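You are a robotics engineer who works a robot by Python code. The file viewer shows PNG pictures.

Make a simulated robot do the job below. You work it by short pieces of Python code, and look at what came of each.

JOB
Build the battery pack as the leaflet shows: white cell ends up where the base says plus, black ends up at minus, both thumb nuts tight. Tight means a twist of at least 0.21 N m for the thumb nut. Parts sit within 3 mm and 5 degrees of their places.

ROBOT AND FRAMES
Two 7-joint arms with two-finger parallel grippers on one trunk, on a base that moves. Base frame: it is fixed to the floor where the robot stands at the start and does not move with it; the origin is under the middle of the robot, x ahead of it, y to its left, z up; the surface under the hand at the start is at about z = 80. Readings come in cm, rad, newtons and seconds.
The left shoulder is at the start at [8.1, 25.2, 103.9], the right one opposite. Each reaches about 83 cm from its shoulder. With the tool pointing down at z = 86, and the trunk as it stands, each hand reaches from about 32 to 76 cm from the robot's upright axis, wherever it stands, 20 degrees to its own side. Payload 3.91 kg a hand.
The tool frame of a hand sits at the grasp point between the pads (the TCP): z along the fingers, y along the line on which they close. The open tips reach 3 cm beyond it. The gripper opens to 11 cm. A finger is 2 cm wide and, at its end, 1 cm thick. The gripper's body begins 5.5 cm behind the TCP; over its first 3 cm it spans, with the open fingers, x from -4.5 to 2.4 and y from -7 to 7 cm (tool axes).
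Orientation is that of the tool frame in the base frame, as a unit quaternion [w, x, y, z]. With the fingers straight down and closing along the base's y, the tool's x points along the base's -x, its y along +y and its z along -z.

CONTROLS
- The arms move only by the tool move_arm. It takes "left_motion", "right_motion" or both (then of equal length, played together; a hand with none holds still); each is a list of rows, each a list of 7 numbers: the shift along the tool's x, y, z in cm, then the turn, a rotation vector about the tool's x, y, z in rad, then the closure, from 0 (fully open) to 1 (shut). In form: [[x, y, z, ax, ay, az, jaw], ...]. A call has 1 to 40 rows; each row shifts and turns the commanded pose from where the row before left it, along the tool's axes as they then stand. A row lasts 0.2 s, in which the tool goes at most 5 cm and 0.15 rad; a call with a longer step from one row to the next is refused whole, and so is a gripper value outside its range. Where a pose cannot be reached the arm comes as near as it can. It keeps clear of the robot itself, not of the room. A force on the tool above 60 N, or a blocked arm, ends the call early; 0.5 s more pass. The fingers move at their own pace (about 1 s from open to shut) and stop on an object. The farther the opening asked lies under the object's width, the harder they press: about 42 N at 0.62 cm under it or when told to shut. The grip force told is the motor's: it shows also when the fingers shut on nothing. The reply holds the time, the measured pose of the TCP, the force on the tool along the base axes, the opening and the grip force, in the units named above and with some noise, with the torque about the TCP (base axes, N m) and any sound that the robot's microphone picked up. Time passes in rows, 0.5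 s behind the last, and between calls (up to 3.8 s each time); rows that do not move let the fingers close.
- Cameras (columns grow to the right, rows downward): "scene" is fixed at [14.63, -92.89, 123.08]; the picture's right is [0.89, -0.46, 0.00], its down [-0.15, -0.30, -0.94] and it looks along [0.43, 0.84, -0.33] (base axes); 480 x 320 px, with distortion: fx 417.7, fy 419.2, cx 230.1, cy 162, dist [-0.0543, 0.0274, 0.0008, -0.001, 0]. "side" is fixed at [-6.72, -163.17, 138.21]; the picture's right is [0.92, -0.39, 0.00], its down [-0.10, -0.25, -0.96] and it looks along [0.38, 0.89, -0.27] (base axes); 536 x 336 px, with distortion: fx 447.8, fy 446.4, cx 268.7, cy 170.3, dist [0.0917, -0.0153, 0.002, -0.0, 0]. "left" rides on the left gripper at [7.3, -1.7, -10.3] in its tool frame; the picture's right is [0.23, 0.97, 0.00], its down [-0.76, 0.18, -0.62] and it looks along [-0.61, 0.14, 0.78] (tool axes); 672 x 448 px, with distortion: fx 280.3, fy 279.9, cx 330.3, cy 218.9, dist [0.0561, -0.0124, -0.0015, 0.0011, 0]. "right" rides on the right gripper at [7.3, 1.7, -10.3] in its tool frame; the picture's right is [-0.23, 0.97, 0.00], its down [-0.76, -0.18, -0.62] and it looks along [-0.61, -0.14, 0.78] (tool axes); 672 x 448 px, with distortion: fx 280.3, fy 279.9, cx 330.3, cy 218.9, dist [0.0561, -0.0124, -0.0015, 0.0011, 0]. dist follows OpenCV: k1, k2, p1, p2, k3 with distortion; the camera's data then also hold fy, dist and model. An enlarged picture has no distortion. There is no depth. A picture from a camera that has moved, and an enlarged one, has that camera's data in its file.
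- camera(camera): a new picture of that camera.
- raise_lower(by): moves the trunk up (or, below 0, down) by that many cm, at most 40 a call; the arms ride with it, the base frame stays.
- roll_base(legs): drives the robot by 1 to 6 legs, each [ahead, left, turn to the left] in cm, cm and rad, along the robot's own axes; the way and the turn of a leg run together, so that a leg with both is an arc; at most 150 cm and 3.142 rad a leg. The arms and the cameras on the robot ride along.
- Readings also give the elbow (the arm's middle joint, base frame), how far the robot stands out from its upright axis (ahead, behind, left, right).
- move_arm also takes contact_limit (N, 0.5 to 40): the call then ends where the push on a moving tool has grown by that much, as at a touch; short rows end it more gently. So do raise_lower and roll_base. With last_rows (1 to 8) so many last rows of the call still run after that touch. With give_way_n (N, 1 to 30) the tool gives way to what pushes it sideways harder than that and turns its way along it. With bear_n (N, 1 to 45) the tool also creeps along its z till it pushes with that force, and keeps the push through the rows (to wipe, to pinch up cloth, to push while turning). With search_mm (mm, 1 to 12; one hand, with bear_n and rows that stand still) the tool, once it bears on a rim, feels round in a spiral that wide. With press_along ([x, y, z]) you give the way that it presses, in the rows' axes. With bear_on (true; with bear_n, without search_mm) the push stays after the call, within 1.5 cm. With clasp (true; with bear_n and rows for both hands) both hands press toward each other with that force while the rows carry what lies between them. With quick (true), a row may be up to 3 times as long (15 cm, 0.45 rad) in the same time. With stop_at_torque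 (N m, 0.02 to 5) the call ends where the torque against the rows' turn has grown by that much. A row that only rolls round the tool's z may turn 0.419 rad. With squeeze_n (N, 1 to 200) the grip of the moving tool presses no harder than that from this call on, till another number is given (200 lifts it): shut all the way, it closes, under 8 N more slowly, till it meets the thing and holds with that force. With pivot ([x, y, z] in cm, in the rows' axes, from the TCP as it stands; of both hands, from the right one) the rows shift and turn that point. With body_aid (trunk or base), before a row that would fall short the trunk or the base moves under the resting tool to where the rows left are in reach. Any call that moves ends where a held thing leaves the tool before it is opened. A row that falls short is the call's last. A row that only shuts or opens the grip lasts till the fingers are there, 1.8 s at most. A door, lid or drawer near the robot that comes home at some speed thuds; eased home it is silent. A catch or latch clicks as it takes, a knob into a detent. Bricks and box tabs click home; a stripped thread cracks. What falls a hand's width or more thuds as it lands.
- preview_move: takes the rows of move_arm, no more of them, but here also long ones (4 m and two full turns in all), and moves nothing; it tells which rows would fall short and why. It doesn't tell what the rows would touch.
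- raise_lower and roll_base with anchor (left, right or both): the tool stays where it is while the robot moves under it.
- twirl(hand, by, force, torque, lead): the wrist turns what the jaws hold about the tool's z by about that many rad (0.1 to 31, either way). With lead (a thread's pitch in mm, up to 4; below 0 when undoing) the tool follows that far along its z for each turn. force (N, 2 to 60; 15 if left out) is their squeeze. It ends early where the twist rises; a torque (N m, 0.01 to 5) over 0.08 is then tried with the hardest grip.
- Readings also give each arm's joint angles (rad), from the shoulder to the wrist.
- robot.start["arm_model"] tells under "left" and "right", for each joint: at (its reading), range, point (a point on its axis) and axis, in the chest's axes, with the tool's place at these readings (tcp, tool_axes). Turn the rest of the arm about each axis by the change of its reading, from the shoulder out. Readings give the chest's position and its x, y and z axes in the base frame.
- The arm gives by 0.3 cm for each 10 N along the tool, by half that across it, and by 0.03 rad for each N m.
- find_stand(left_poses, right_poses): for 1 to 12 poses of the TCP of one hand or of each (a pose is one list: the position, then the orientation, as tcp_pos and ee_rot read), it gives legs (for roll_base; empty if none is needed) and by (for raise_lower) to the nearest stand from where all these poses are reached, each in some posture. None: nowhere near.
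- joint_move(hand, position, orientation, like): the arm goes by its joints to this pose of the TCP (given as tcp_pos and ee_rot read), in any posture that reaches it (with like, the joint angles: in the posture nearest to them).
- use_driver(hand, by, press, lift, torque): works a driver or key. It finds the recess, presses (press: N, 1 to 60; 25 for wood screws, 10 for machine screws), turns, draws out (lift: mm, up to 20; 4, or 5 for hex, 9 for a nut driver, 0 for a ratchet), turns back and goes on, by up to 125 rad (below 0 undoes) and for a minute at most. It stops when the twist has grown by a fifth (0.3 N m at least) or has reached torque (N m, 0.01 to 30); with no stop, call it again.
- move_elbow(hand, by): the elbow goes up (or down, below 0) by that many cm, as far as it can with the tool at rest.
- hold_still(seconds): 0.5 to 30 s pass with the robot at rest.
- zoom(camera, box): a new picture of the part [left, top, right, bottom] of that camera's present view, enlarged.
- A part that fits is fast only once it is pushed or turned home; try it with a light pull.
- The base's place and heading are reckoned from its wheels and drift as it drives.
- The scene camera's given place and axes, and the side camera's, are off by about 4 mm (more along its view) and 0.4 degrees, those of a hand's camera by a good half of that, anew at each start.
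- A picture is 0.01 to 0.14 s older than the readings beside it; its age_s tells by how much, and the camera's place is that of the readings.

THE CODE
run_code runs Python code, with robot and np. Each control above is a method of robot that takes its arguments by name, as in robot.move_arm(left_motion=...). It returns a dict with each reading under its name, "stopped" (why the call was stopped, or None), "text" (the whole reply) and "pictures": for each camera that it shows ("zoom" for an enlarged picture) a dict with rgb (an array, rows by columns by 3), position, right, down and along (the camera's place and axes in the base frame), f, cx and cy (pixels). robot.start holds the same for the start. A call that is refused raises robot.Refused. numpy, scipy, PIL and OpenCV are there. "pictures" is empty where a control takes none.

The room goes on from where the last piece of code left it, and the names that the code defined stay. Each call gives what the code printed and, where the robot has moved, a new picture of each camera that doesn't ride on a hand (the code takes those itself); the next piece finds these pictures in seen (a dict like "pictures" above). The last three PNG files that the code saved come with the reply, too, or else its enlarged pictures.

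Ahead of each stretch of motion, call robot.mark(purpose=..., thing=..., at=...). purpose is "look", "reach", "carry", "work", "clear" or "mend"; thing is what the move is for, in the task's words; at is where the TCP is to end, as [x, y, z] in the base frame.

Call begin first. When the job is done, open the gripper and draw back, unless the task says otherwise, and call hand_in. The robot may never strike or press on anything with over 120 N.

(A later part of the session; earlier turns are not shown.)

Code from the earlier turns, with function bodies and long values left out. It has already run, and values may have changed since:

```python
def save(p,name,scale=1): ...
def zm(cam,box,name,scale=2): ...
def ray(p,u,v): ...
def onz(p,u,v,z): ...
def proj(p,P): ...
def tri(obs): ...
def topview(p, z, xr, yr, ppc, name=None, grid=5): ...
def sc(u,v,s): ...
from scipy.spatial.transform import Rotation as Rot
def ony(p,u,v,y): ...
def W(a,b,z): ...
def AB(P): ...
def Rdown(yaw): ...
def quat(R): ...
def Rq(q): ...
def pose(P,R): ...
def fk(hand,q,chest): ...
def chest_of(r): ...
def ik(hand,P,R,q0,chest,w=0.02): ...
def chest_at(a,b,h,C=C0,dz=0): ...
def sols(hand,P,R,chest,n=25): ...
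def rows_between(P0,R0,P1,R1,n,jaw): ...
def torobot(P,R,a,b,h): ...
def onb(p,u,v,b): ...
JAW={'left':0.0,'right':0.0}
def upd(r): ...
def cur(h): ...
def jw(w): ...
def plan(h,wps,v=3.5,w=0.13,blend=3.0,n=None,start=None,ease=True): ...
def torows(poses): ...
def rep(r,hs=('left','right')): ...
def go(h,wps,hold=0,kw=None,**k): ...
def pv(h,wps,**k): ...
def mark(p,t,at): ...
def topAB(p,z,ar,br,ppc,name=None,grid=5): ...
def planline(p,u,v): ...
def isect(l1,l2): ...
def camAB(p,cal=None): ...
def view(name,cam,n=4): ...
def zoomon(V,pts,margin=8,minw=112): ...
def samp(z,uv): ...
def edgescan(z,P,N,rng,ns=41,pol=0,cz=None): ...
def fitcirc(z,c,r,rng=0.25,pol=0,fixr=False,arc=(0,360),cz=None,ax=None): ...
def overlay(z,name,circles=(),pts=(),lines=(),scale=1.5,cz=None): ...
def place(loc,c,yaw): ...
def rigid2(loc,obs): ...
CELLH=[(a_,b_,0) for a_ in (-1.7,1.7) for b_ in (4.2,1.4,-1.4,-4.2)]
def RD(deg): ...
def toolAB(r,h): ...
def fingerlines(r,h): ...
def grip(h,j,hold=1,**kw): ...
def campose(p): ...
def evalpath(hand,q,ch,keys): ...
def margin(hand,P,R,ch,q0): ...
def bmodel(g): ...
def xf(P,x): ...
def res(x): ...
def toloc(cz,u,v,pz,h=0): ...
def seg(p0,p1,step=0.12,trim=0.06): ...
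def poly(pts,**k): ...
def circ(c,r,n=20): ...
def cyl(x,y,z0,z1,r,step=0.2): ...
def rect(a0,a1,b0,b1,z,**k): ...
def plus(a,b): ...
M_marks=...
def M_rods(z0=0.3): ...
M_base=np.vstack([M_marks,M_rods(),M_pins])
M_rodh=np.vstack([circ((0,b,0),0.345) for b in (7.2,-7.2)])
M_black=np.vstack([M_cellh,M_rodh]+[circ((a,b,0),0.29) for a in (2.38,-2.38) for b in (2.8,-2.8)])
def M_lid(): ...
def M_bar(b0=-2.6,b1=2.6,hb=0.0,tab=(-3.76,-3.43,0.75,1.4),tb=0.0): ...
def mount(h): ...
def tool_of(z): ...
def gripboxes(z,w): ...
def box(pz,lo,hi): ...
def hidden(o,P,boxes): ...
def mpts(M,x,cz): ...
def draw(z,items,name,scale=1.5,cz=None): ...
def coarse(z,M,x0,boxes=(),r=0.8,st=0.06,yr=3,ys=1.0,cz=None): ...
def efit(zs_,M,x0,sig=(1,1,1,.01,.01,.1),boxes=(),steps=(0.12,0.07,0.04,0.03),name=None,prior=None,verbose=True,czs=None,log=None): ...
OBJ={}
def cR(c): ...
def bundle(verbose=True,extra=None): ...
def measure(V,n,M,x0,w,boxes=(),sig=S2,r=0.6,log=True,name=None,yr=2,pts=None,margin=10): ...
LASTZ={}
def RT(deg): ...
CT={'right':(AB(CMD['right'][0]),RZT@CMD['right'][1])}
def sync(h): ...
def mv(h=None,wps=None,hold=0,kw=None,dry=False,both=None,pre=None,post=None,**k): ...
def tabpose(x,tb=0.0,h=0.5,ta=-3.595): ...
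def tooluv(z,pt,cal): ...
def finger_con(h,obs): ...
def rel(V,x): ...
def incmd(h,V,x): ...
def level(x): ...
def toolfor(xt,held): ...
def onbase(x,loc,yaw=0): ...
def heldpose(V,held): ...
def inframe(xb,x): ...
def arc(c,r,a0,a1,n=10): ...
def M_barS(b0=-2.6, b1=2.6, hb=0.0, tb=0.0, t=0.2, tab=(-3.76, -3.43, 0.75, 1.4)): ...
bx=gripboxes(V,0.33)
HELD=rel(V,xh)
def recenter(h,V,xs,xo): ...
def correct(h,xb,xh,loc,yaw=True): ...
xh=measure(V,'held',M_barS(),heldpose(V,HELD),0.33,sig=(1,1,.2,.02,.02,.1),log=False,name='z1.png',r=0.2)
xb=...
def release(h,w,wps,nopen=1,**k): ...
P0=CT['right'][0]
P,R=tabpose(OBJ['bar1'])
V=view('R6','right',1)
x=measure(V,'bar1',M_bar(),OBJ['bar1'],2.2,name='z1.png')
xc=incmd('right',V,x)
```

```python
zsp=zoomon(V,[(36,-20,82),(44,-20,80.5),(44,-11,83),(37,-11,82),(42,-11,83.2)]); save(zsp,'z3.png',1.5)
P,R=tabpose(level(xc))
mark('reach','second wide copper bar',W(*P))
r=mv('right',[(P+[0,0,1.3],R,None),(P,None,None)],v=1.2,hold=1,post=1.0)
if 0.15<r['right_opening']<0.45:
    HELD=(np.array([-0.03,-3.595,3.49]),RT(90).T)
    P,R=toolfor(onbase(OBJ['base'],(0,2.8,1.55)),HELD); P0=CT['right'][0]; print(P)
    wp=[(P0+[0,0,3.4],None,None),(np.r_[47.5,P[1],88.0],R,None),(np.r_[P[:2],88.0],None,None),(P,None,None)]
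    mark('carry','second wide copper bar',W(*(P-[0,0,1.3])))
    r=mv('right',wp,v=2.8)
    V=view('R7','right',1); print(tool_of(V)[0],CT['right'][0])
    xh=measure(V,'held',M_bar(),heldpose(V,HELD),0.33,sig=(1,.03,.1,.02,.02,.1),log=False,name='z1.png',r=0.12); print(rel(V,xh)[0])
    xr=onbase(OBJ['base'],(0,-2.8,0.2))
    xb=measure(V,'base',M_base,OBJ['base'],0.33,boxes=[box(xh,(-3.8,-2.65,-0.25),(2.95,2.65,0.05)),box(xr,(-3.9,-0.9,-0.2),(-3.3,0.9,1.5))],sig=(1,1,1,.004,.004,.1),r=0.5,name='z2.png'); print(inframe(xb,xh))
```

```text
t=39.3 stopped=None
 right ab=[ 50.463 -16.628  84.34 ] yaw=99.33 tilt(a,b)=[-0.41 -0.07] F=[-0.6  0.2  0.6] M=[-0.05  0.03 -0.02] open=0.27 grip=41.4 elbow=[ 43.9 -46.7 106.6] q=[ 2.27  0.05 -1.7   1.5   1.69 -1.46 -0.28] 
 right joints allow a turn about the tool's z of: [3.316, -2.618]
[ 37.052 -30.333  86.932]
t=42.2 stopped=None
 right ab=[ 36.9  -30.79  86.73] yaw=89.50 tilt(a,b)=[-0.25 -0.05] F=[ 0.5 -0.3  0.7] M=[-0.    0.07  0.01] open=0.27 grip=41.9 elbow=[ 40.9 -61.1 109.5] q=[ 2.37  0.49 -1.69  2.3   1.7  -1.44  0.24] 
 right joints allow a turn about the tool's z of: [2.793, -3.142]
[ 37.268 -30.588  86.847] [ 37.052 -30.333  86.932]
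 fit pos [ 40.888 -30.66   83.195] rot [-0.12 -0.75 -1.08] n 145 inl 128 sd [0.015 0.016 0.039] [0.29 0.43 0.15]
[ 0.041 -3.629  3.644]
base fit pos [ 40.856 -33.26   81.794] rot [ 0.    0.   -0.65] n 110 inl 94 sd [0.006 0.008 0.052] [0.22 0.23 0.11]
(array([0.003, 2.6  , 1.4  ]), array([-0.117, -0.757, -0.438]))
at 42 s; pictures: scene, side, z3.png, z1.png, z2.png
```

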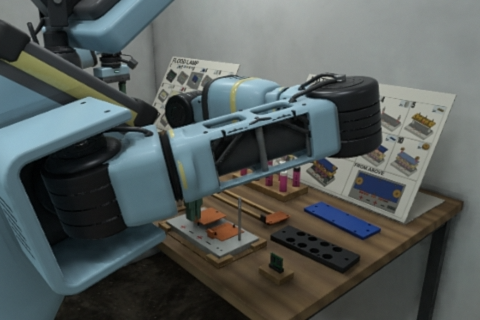

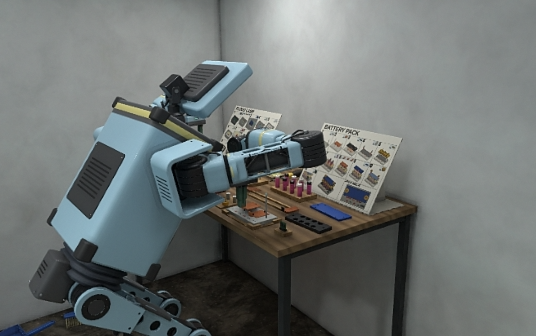

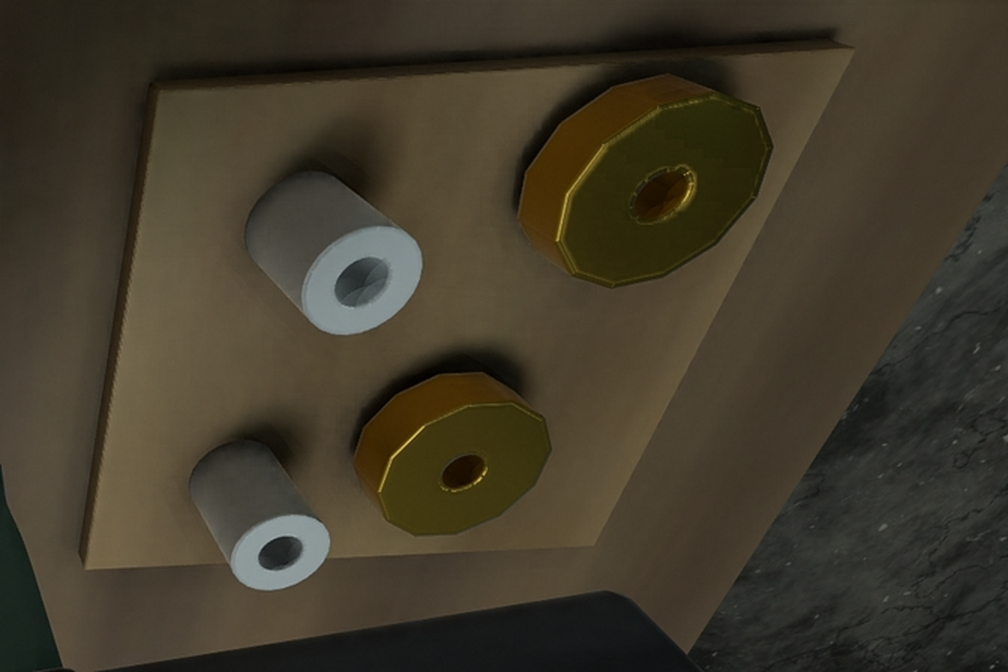

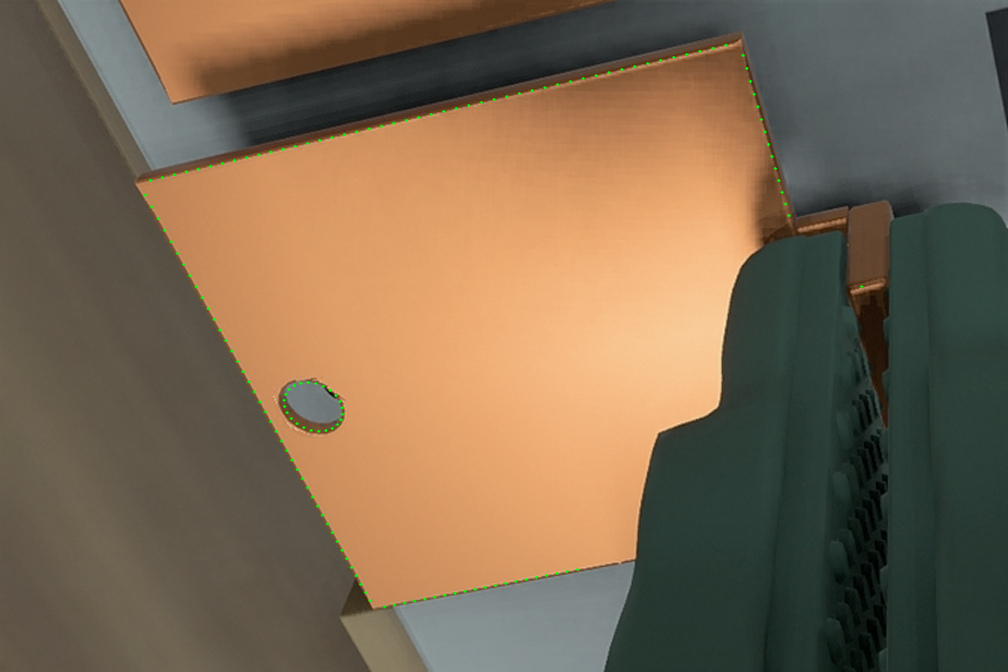

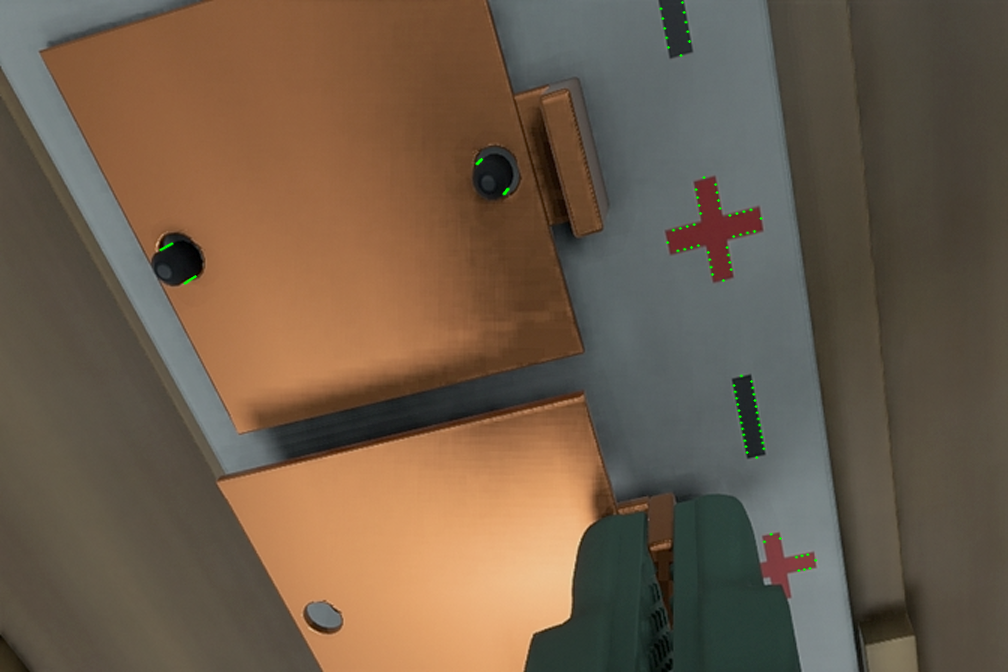

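```python
xh2=xh.copy(); xh2[:3]+=[-0.02,-0.02,0.05]; xh2[5]=xb[5]-np.radians(0.3)
P,R=correct('right',xb,xh2,(0,2.8,0.33)); print(P-CT['right'][0])
mark('carry','second wide copper bar',W(*P))
r=mv('right',[(P+[0,0,0.85],R,None),(P,None,None)],v=0.35,blend=0.1,kw=dict(contact_limit=3))
V=view('R8','right',1)
z=zoomon(V,[xh[:3]+[3,3,-1],xh[:3]+[-5,-3,-1]]); save(z,'z1.png',1.5)
zm('scene',[170,190,250,243],'z2.png')
```

```text
[ 0.019  0.201 -1.12 ]
t=43.5 stopped=None
 right ab=[ 37.103 -30.529  85.69 ] yaw=89.50 tilt(a,b)=[-0.25 -0.05] F=[-0.1  0.2 -0.7] M=[-0.02  0.05 -0.04] open=0.27 grip=42.0 elbow=[ 41.2 -60.6 109.1] q=[ 2.35  0.48 -1.71  2.29  1.66 -1.43  0.24] 
 right joints allow a turn about the tool's z of: [2.793, -3.142]
at 43 s; pictures: scene, side, z1.png, z2.png
```

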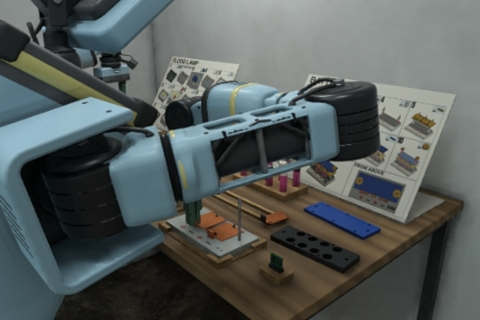

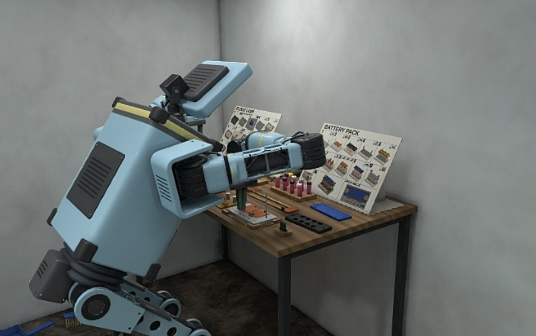

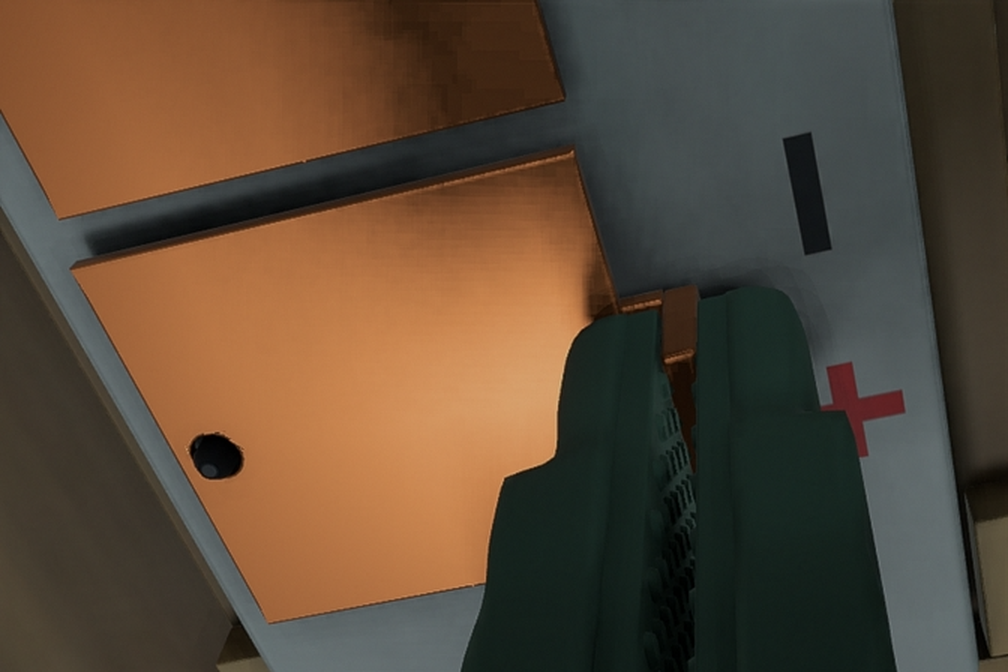

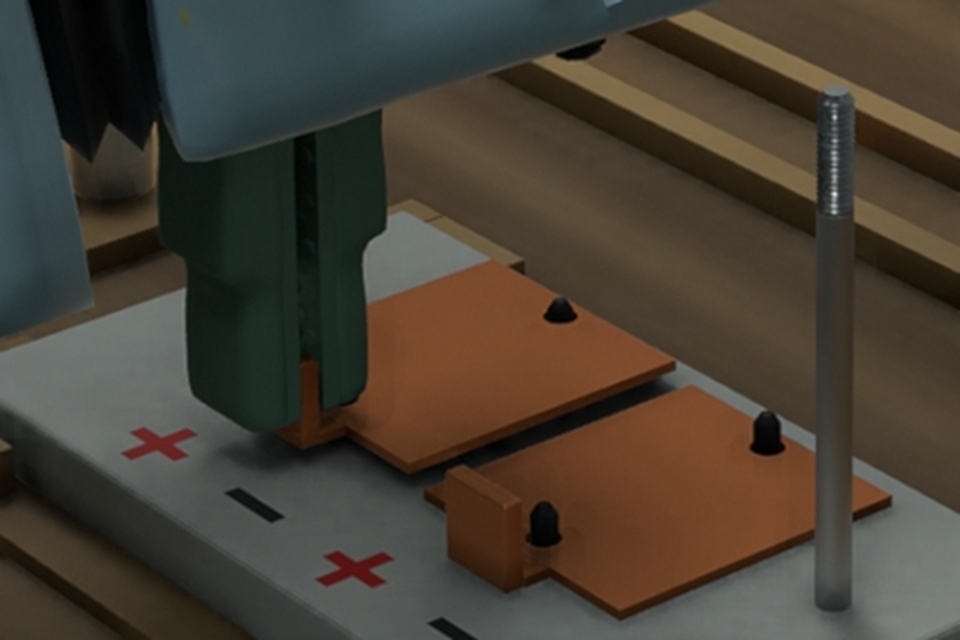

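```python
CT['right']=(CT['right'][0]-np.array([0,0.3,0.1]),CT['right'][1])
P0=CT['right'][0]; xk=OBJ['black']; P=np.r_[xk[:2],83.3]; R=RT(90+np.degrees(xk[5]))
mark('clear','second wide copper bar',W(*(P0+[0,0,3])))
r=release('right',1.3,[(P0+[0,0,3],None,None)],v=2.0)
mark('reach','black cell holder',W(*P))
r=mv('right',[((48.5,-34,90),None,jw(3)),(P+[0,0,6.5],R,jw(7.8)),(P+[0,0,3.3],None,None)],v=3.4)
V=view('R9','right',1); print(tool_of(V)[0],CT['right'][0])
x=measure(V,'black',M_black,OBJ['black'],7.8,name='z1.png'); xc=incmd('right',V,x); print(xc[:3],np.degrees(xc[3:]),xc[:3]-CT['right'][0])
zm('scene',[170,190,250,243],'z2.png')
zbd=zoomon(V,[(37,-54,80),(42,-54,80),(42,-49,84),(37,-49,85)]); save(zbd,'z3.png',1.5)
```

```text
t=44.8 stopped=None
 right ab=[ 37.058 -30.457  88.7  ] yaw=89.50 tilt(a,b)=[-0.25 -0.05] F=[-0.4 -0.1  0.8] M=[-0.02 -0.04 -0.02] open=1.29 grip=0.0 elbow=[ 40.9 -61.  111. ] q=[ 2.41  0.49 -1.66  2.28  1.76 -1.45  0.22] 
 right joints allow a turn about the tool's z of: [2.967, -3.142]
t=47.6 stopped=None
 right ab=[ 50.69 -50.23  86.54] yaw=93.58 tilt(a,b)=[-0.24  0.1 ] F=[-0.1 -0.1  0.2] M=[-0.03  0.02  0.01] open=7.80 grip=0.0 elbow=[ 31.6 -74.2 106.7] q=[ 2.33  0.99 -1.72  1.98  1.65 -1.53 -0.64] 
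 right joints allow a turn about the tool's z of: [3.665, -2.269]
[ 50.781 -49.992  86.478] [ 50.787 -50.157  86.6  ]
black fit pos [ 50.842 -50.176  81.058] rot [-0.33  0.09  3.28] n 388 inl 365 sd [0.004 0.008 0.02 ] [0.16 0.23 0.06]
[ 50.864 -50.335  81.179] [-0.267 -0.08   3.127] [ 0.077 -0.179 -5.421]
at 48 s; pictures: scene, side, z1.png, z2.png, z3.png
```

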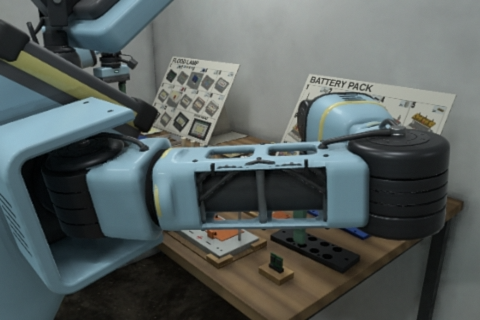

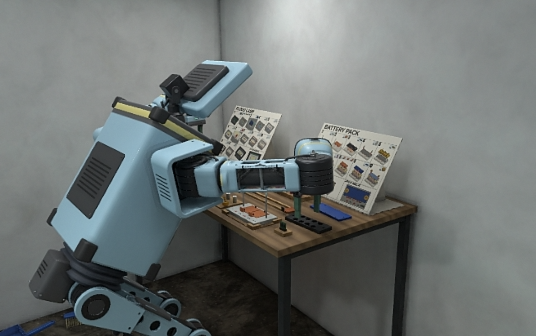

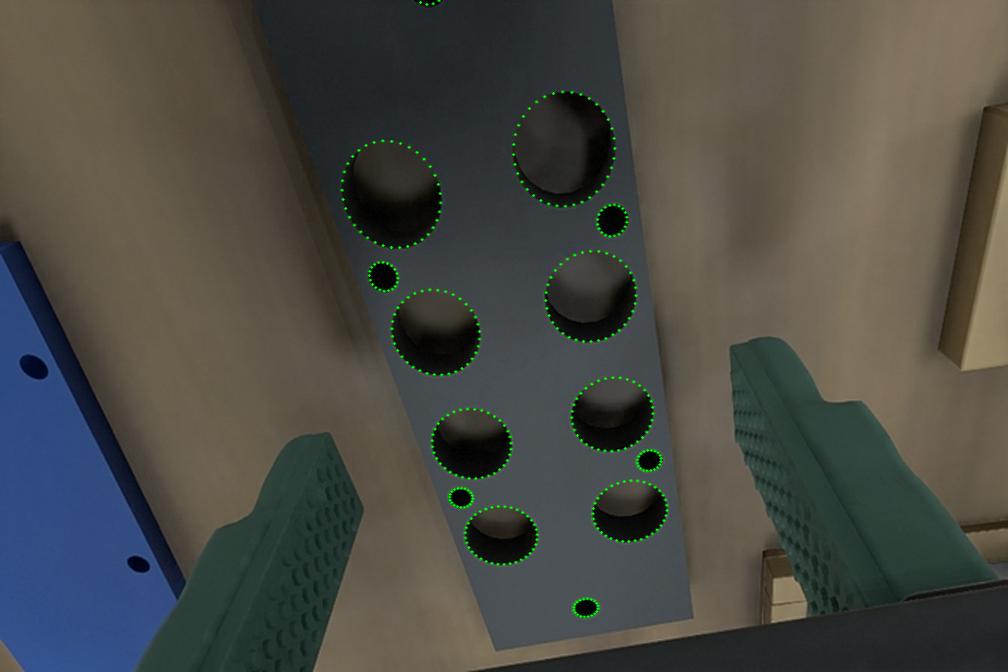

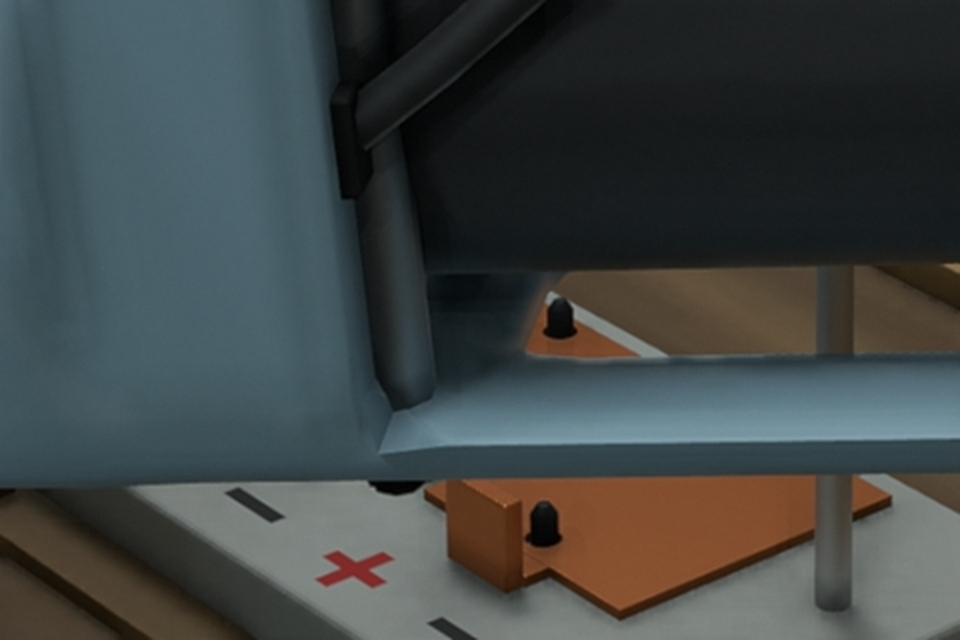

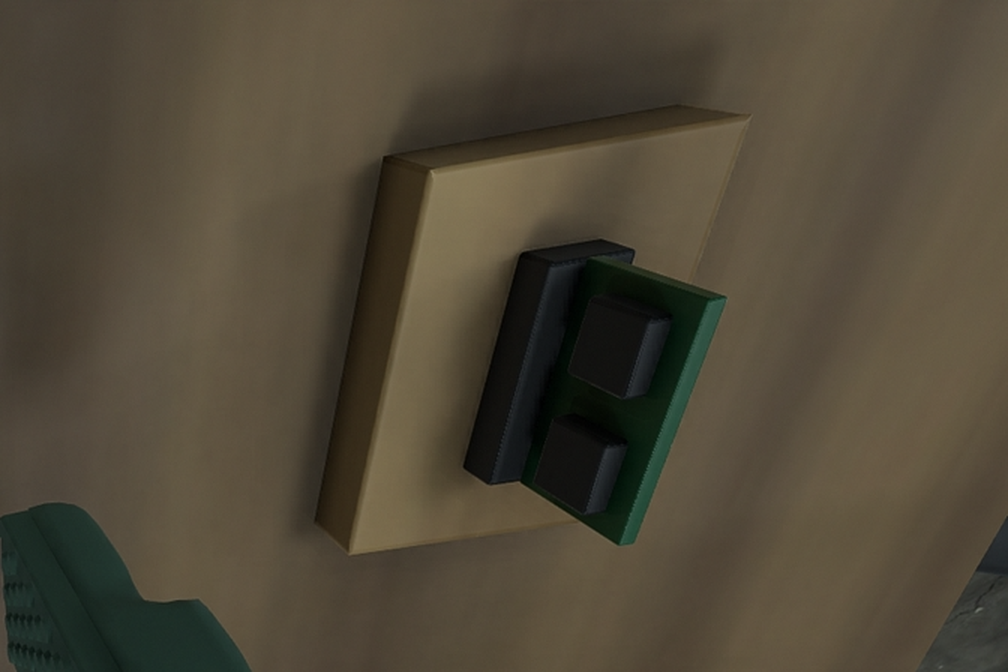

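```python
P=np.r_[xc[:2],xc[2]-1.2+0.27+3]; R=RT(90+np.degrees(xc[5])); print(P-CT['right'][0])
mark('reach','black cell holder',W(*P))
r=mv('right',[(P+[0,0,1.8],R,None),(P,None,None)],v=1.4,hold=1,post=1.0)
if 5.6<r['right_opening']<6.1:
    HELD=(np.array([0,0,2.07]),RT(90).T); xB=OBJ['base'].copy(); xB[0]+=0.07; xB[1]-=0.08; xB[2]-=0.08
    P,R=toolfor(onbase(xB,(0,0,8.84+0.6+1.2)),HELD); P0=CT['right'][0]; print(P)
    wp=[(P0+[0,0,5],None,None),(np.r_[48.5,-41,P[2]+1.3],R,None),(P+[0,0,1.3],None,None),(P,None,None)]
    mark('carry','black cell holder',W(P[0],P[1],85.2))
    r=mv('right',wp,v=2.8,blend=2.5)
    V=view('R10','right',1); print(tool_of(V)[0],CT['right'][0]); save(V,'z3.png',1.5)
    xh=measure(V,'held',M_black,heldpose(V,HELD),5.88,sig=(1,1,1,.02,.02,.1),log=False,name='z1.png',r=0.3); HELD=rel(V,xh); print(HELD[0],np.degrees(Rot.from_matrix(RT(90)@HELD[1]).as_rotvec()))
    zm('scene',[170,165,270,232],'z2.png')
```

```text
[ 0.077 -0.179 -3.351]
t=49.7 stopped=None
 right ab=[ 50.845 -50.492  83.13 ] yaw=93.10 tilt(a,b)=[-0.07  0.09] F=[0.3 0.3 0.2] M=[0.01 0.01 0.  ] open=5.85 grip=41.9 elbow=[ 31.6 -74.5 105.6] q=[ 2.3   0.99 -1.78  1.98  1.6  -1.46 -0.63] 
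 right joints allow a turn about the tool's z of: [3.491, -2.269]
[ 40.681 -33.23   94.522]
t=52.5 stopped=None
 right ab=[ 40.732 -33.306  94.56 ] yaw=89.34 tilt(a,b)=[-0.16  0.02] F=[ 0.3  0.5 -1.3] M=[-0.   -0.01 -0.02] open=5.85 grip=41.7 elbow=[ 38.4 -64.  113.8] q=[ 2.51  0.59 -1.61  2.18  1.9  -1.53  0.03] 
 right joints allow a turn about the tool's z of: [3.142, -3.142]
[ 40.749 -32.992  94.565] [ 40.681 -33.23   94.522]
 fit pos [ 40.726 -32.995  92.54 ] rot [-0.45  0.11 -0.44] n 347 inl 270 sd [0.005 0.008 0.016] [0.2  0.23 0.07]
[0.006 0.018 2.025] [-0.524 -0.043  0.206]
at 52 s; pictures: scene, side, z3.png, z1.png, z2.png
```

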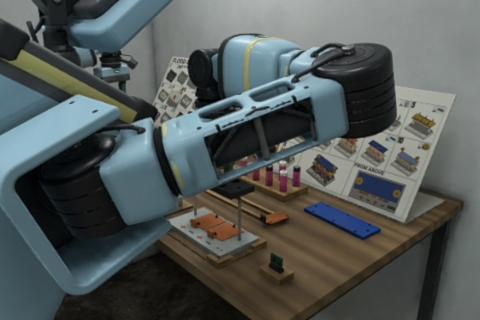

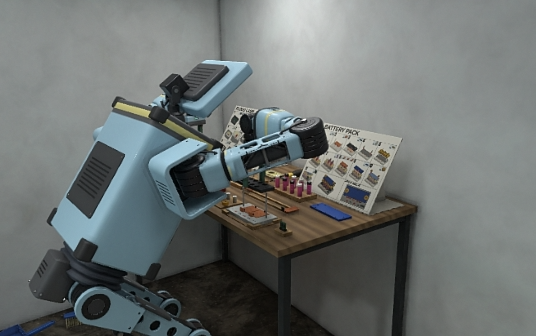

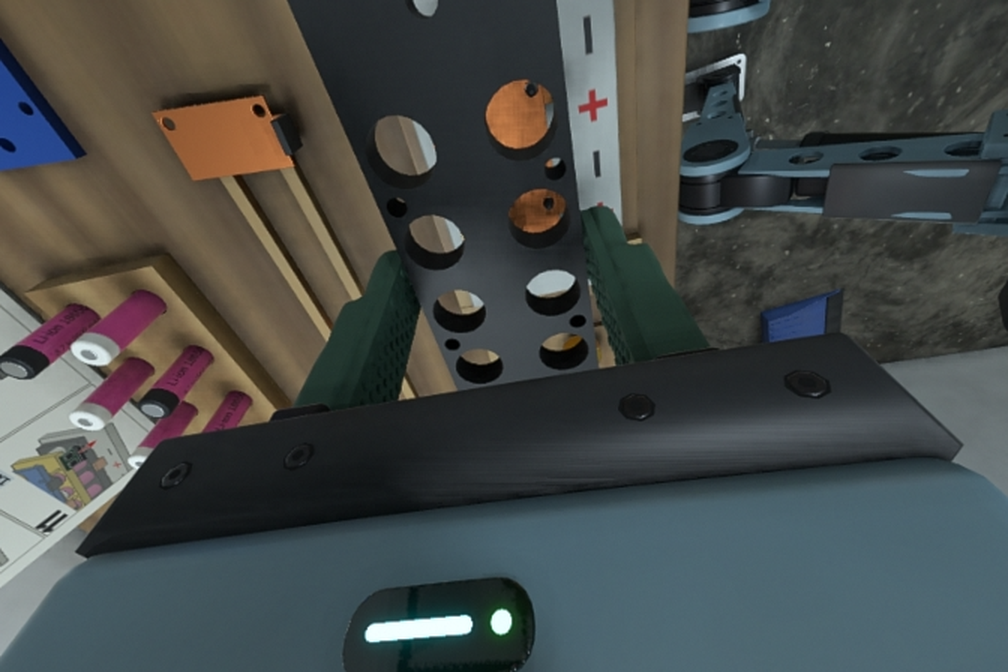

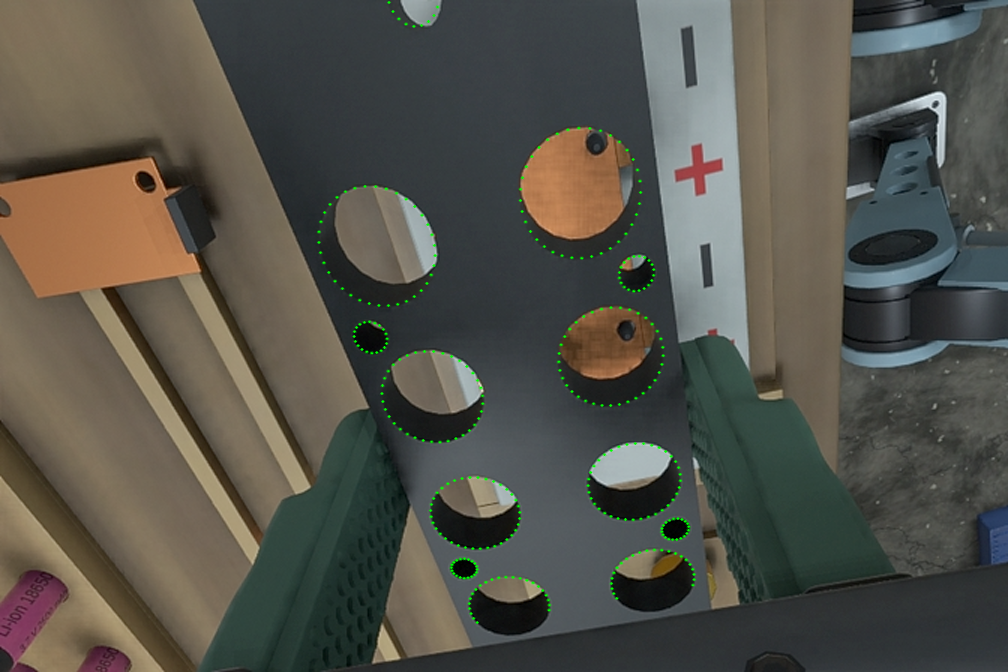

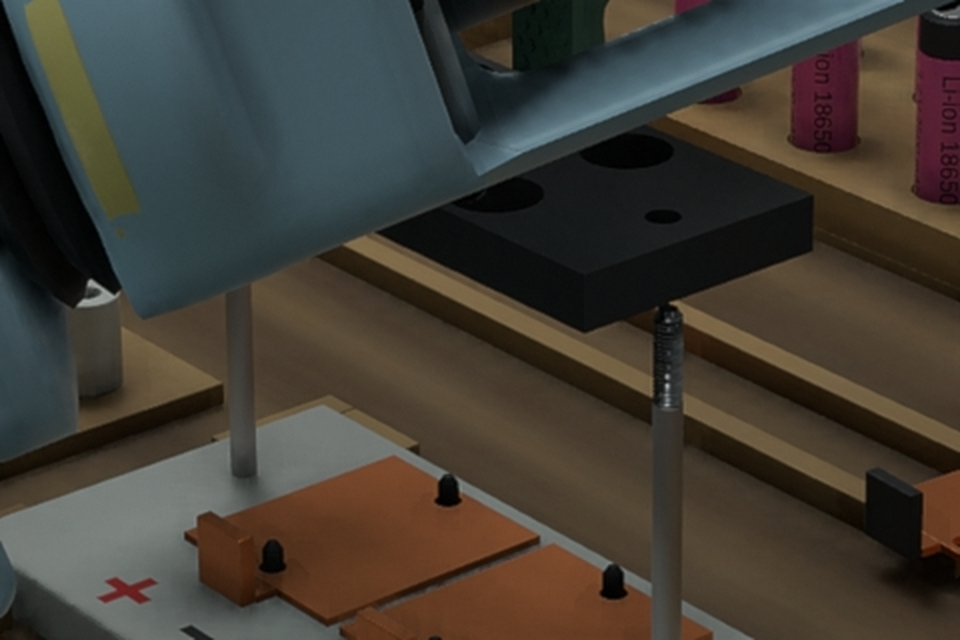

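```python
bx=[box(xh,(-2.98,-8.3,-1.25),(2.98,8.3,0.05))]
xb=measure(V,'base',M_marks,xB,5.88,boxes=bx,sig=(1,1,1,.002,.002,.1),r=0.6,name='z1.png'); print(inframe(xb,xh))
for b in (7.2,-7.2): print(b,inframe(xb,onbase(xh,(0,b,-1.2)))[0])
z=zoomon(V,[onbase(xh,(0,-7.2,0))[:3]]); draw(z,[(M_rodh,xh,()),(circ((0,-7.2,-1.2),0.345),xh,()),(np.vstack([circ((0,-7.2,8.84),0.2),circ((0,-7.2,8.7),0.3)]),xb,())],'z2.png')
```

```text
base fit pos [ 40.809 -33.383  82.616] rot [-0.    0.   -0.77] n 86 inl 82 sd [0.059 0.095 0.382] [0.11 0.11 0.12]
(array([-0.089,  0.387,  9.923]), array([-0.449,  0.107,  0.324]))
7.2 [-0.132  7.578  8.667]
-7.2 [-0.051 -6.822  8.78 ]
at 52 s; pictures: z1.png, z2.png
```

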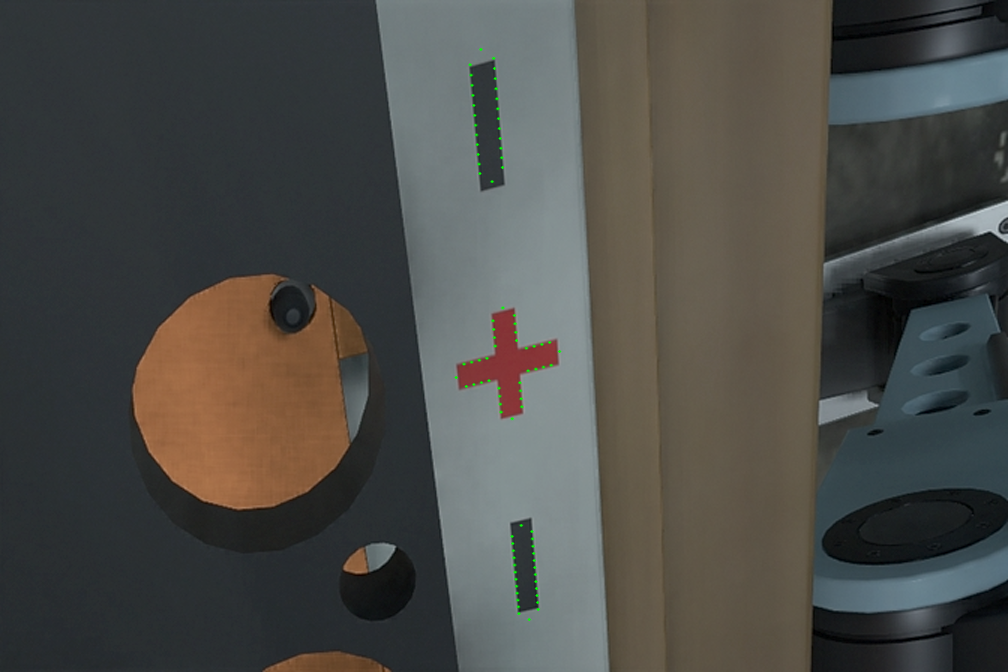

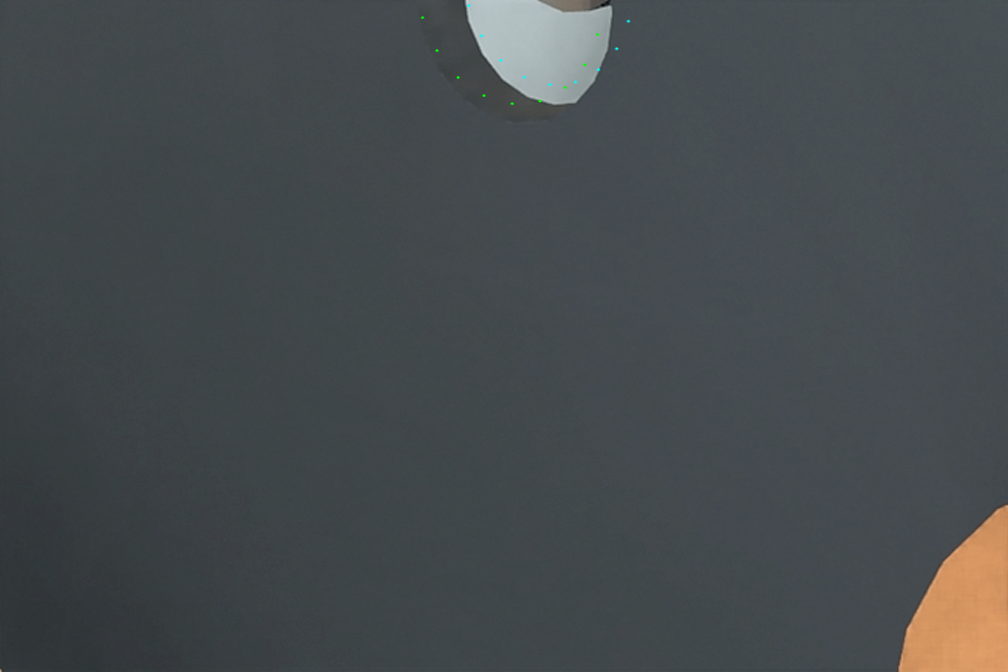

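```python
RODB=7.18
def M_plate(V,x,holes,t,outline=(2.93,8.25)):
    o=Rot.from_rotvec(x[3:6]).inv().apply(camAB(V)['position']-x[:3]); L=[]
    for (a,b,r_) in holes:
        n=int(max(16,r_*44)); L.append(circ((a,b,0),r_,n)); B=circ((a,b,-t),r_,n)
        q=o+(B[:,:3]-o)*(o[2]/(o[2]+t)); L.append(B[np.linalg.norm(q[:,:2]-[a,b],axis=1)<r_-0.07])
    if outline:
        A,Bb=outline
        for s_ in (1,-1):
            L.append(seg((s_*A,-Bb,0),(s_*A,Bb,0),0.3)); L.append(seg((-A,s_*Bb,0),(A,s_*Bb,0),0.3))
    return np.vstack(L)
HC=[(a,b,0.94) for a,b,_ in CELLH]; HR=[(0,RODB,0.345),(0,-RODB,0.345)]; HK=HC+HR+[(a,b,0.29) for a in (2.38,-2.38) for b in (2.8,-2.8)]
Mk=M_plate(V,xh,HK,1.2); gb=gripboxes(V,5.88)
zs3=[zoomon(V,[onbase(xh,p)[:3] for p in ((3,-7.5,0),(-3,-7.5,0),(3,-1,0),(-3,-1,0))]),zoomon(V,[onbase(xh,p)[:3] for p in ((3,-2,0),(-3,-2,0),(3,5,0),(-3,5,0))])]
xh=efit(zs3,Mk,xh,(1,1,1,.02,.02,.1),gb,name='z1.png'); HELD=rel(V,xh); print(HELD[0],np.degrees(Rot.from_matrix(RT(90)@HELD[1]).as_rotvec()))
x0=xB.copy(); z=LASTZ['base']; bx2=gb+[box(xh,(-2.98,-8.3,-1.25),(2.98,8.3,0.05))]
xb=efit(z,M_marks,coarse(z,M_marks,x0,bx2,r=0.6,st=0.04),(1,1,.1,.002,.002,.1),bx2,prior=x0,log='base',name='z2.png'); print(inframe(xb,xh))
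for b in (RODB,-RODB): print(b,inframe(xb,onbase(xh,(0,b,-1.2)))[0])
```

```text
fit pos [ 40.726 -32.966  92.539] rot [ 0.01 -0.03 -0.37] n 888 inl 618 sd [0.003 0.007 0.011] [0.09 0.14 0.05]
[-0.023  0.018  2.026] [-0.06  -0.186  0.277]
base fit pos [ 40.688 -33.205  81.822] rot [-0.    0.   -0.79] n 88 inl 78 sd [0.015 0.027 0.09 ] [0.11 0.11 0.14]
(array([ 0.035,  0.24 , 10.717]), array([ 0.016, -0.036,  0.42 ]))
7.18 [-0.017  7.42   9.519]
-7.18 [ 0.088 -6.94   9.515]
at 52 s; pictures: z1.png, z2.png
```

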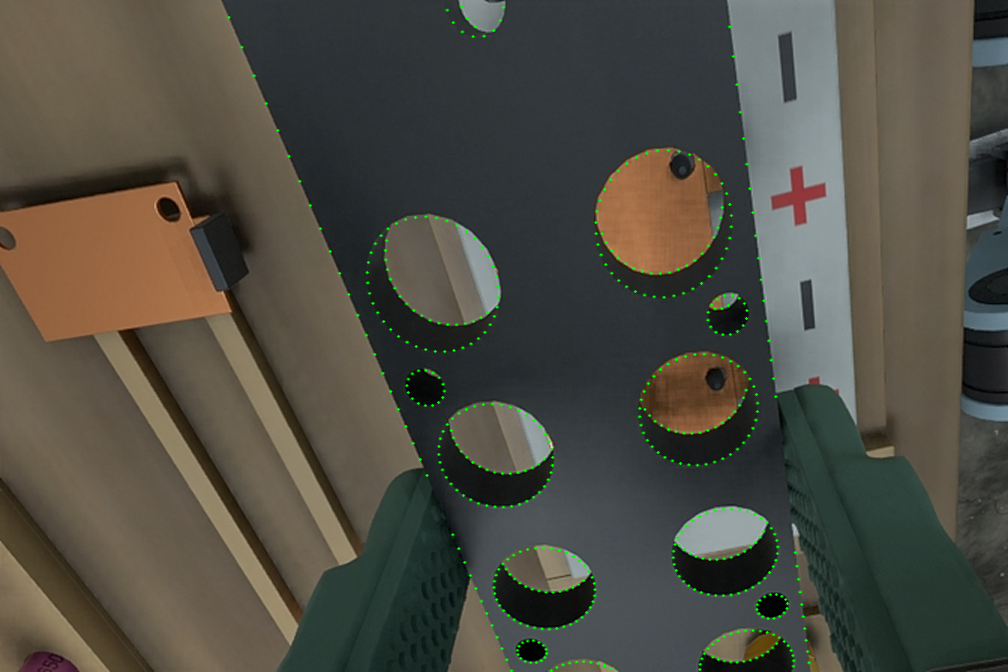

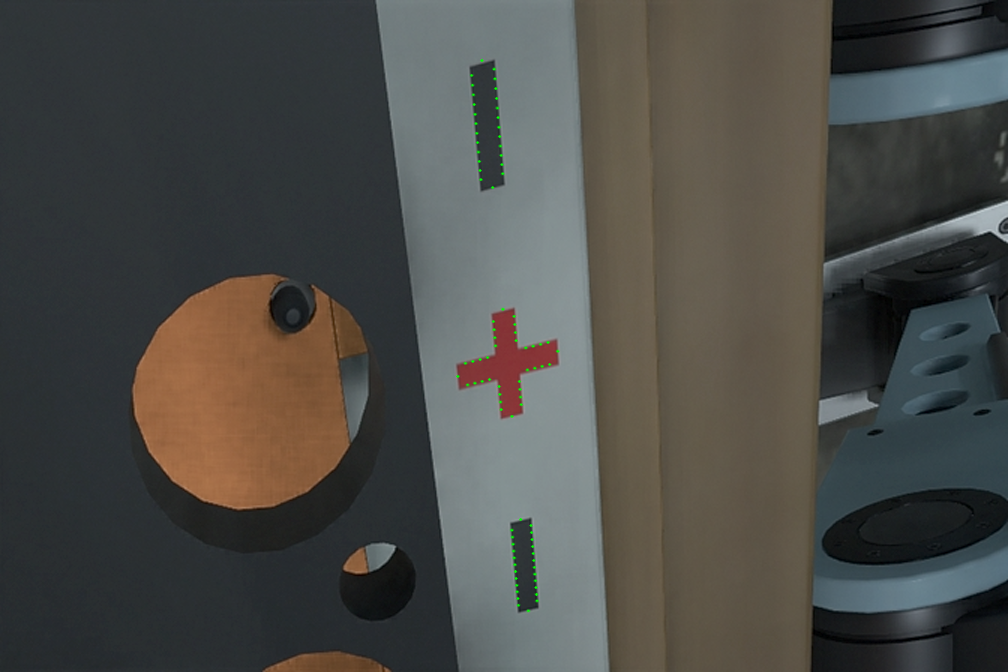

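```python
P,R=correct('right',xb,xh,(0,0,1.42)); print(P-CT['right'][0])
mark('carry','black cell holder',W(*P))
def slide(h,P,R,P_align,slow_to,limit=5,vs=0.25,vf=0.5,last_slow=0.6):
    """align sideways at P_align, creep to slow_to (height), slide on to P"""
    a=plan(h,[(P_align,R,None)],start=CT[h],n=2,ease=False)
    b=plan(h,[(np.r_[P[:2],slow_to],None,None)],start=a[-1][:2],v=vs,ease=False) if slow_to>P[2]+0.01 else [a[-1]]
    c=plan(h,[(P,None,None)],start=b[-1][:2],v=vf)
    ps=a+b[1:]+c[1:]; rows=torows(ps); r=upd(robot.move_arm(**{h+'_motion':rows},contact_limit=limit)); CT[h]=ps[-1][:2]
    if r['stopped']: sync(h)
    rep(r,(h,)); return r
z0=CT['right'][0][2]
r=slide('right',P,R,np.r_[P[:2],z0-0.3],z0-1.3)
V=view('R11','right',1); save(V,'z1.png',1.5); print(tool_of(V)[0],CT['right'][0])
zm('scene',[170,185,270,252],'z2.png')
```

```text
[-0.039 -0.24  -9.297]
t=57.6 stopped=None
 right ab=[ 40.645 -33.502  85.29 ] yaw=88.93 tilt(a,b)=[-0.32  0.04] F=[ 0.3  0.4 -0.9] M=[ 0.    0.   -0.01] open=5.85 grip=41.7 elbow=[ 39.6 -64.1 108.8] q=[ 2.36  0.59 -1.75  2.24  1.66 -1.42  0.09] 
 right joints allow a turn about the tool's z of: [3.142, -2.967]
[ 40.817 -33.358  85.297] [ 40.642 -33.469  85.224]
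at 58 s; pictures: scene, side, z1.png, z2.png
```

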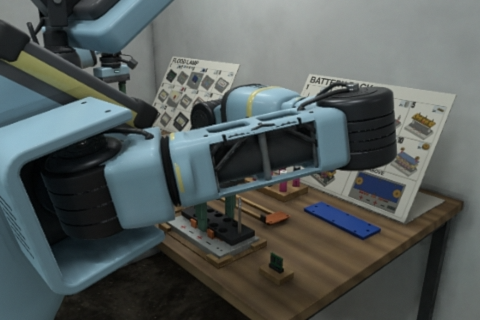

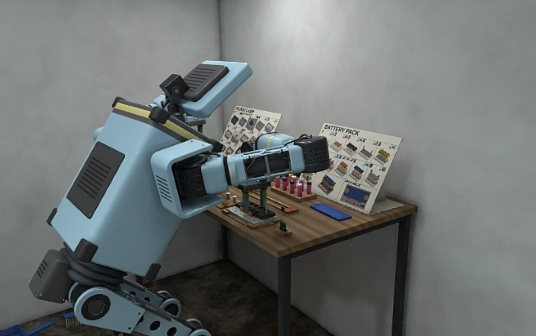

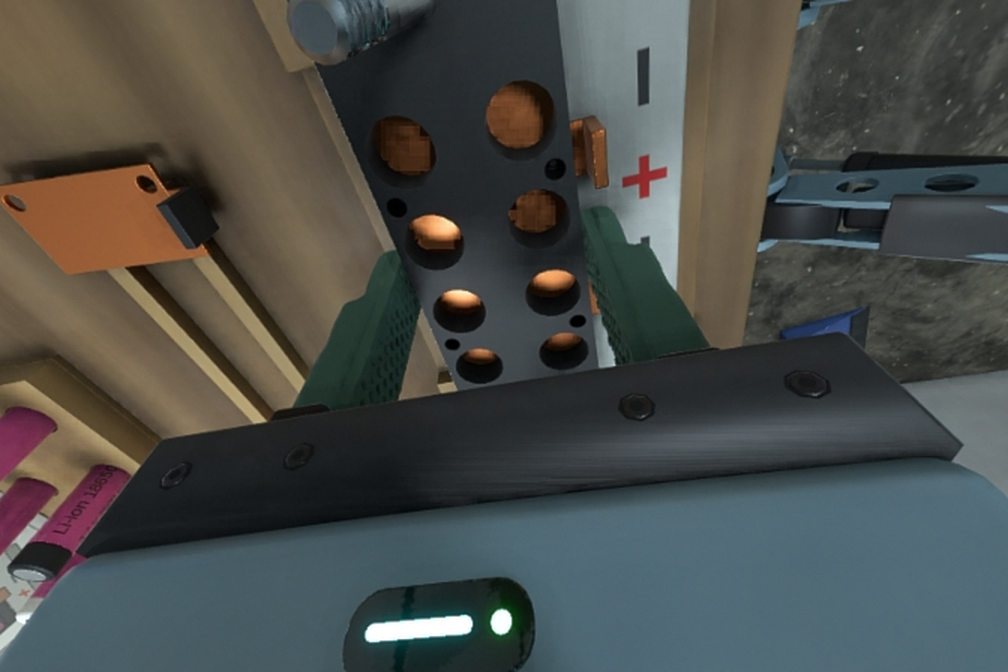

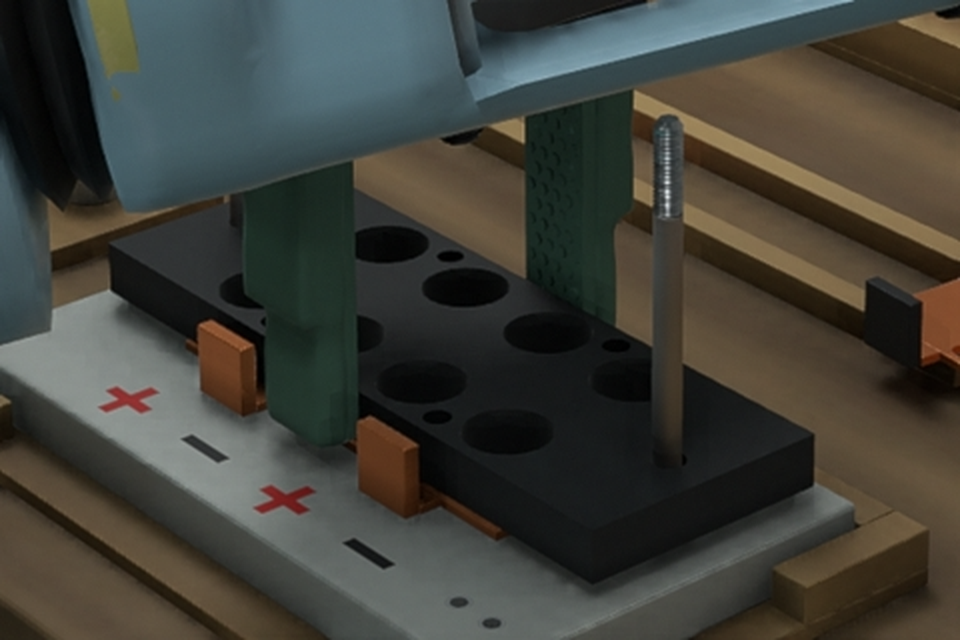

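```python
xh=heldpose(V,HELD); bx=[box(xh,(-2.98,-8.3,-1.25),(2.98,8.3,0.05)),box(onbase(xB,(0,-2.8,0.2)),(-3.9,-0.9,-0.2),(-3.3,0.9,1.5))]
xb=measure(V,'base',np.vstack([M_marks,M_rods(1.6)]),xB,5.88,boxes=bx,sig=(1,1,.2,.003,.003,.1),r=0.4); print(inframe(xb,xh))
bundle()
cz=camAB(zsp)
def M_tube(ro,ri,h): return np.vstack([circ((0,0,0),ro,40),circ((0,0,0),ri,24),cyl(0,0,-h+0.1,-0.1,ro,0.1)])
# spacer: top centre and bottom centre along their rays
for nm,top,bot in (('spR',(362,280),(303,224)),('spL',(281,551),(238,478)),('nutR',(664,192),(622,178)),('nutL',(464,470),(440,440))):
    for zt in ((82.6,82.8,83.0) if nm[0]=='s' else (81.3,81.5)):
        Pt=onz(cz,*sc(*top,1.5),zt); f1=fitcirc(zsp,Pt,0.75 if nm[0]=='s' else 1.45,rng=0.15); f2=fitcirc(zsp,Pt,0.33,rng=0.1)
        o,d=ray(cz,*sc(*bot,1.5)); t=((Pt-o)[:2]@d[:2])/(d[:2]@d[:2]); print(nm,zt,f1['c'],round(f1['r'],3),round(f2['r'],3),'bottom',(o+t*d)[2].round(2))
```

```text
base fit pos [ 40.773 -33.259  81.814] rot [-0.06 -0.   -0.62] n 93 inl 81 sd [0.013 0.012 0.062] [0.13 0.17 0.28]
(array([ 0.022, -0.076,  1.458]), array([ 0.019, -0.012, -0.131]))
CAL right [0.045 0.117 0.238] [ 0.01 -0.13  0.06] sd [0.029 0.029 0.062] [0.06 0.09 0.1 ]
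CAL left [-0.  0.  0.] [ 0.  0. -0.] sd [0.2 0.2 0.2] [0.29 0.29 0.29] rms 0.63
   bar1 [ 54.166 -16.104  80.973] 9.45
   bar2 [ 54.87  -25.609  80.918] 1.18
   base [ 40.667 -33.205  81.804] -0.68
   black [ 50.872 -50.191  81.114] 3.45
   lid [ 64.836 -46.564  80.738] -4.99
spR 82.6 [ 42.061 -17.501  82.6  ] 0.833 0.361 bottom 80.39
spR 82.8 [ 42.172 -17.592  82.8  ] 0.822 0.357 bottom 80.62
spR 83.0 [ 42.283 -17.683  83.   ] 0.811 0.352 bottom 80.85
spL 82.6 [ 42.118 -12.585  82.6  ] 0.831 0.357 bottom 80.32
spL 82.8 [ 42.228 -12.743  82.8  ] 0.82 0.352 bottom 80.56
spL 83.0 [ 42.338 -12.901  83.   ] 0.809 0.347 bottom 80.79
nutR 81.3 [ 37.214 -17.964  81.3  ] 1.412 0.351 bottom 80.41
nutR 81.5 [ 37.376 -18.043  81.5  ] 1.394 0.348 bottom 80.62
nutL 81.3 [ 38.556 -13.18   81.3  ] 1.416 0.337 bottom 80.34
nutL 81.5 [ 38.702 -13.317  81.5  ] 1.398 0.333 bottom 80.55
at 58 s; pictures: 187_zoom.png
```

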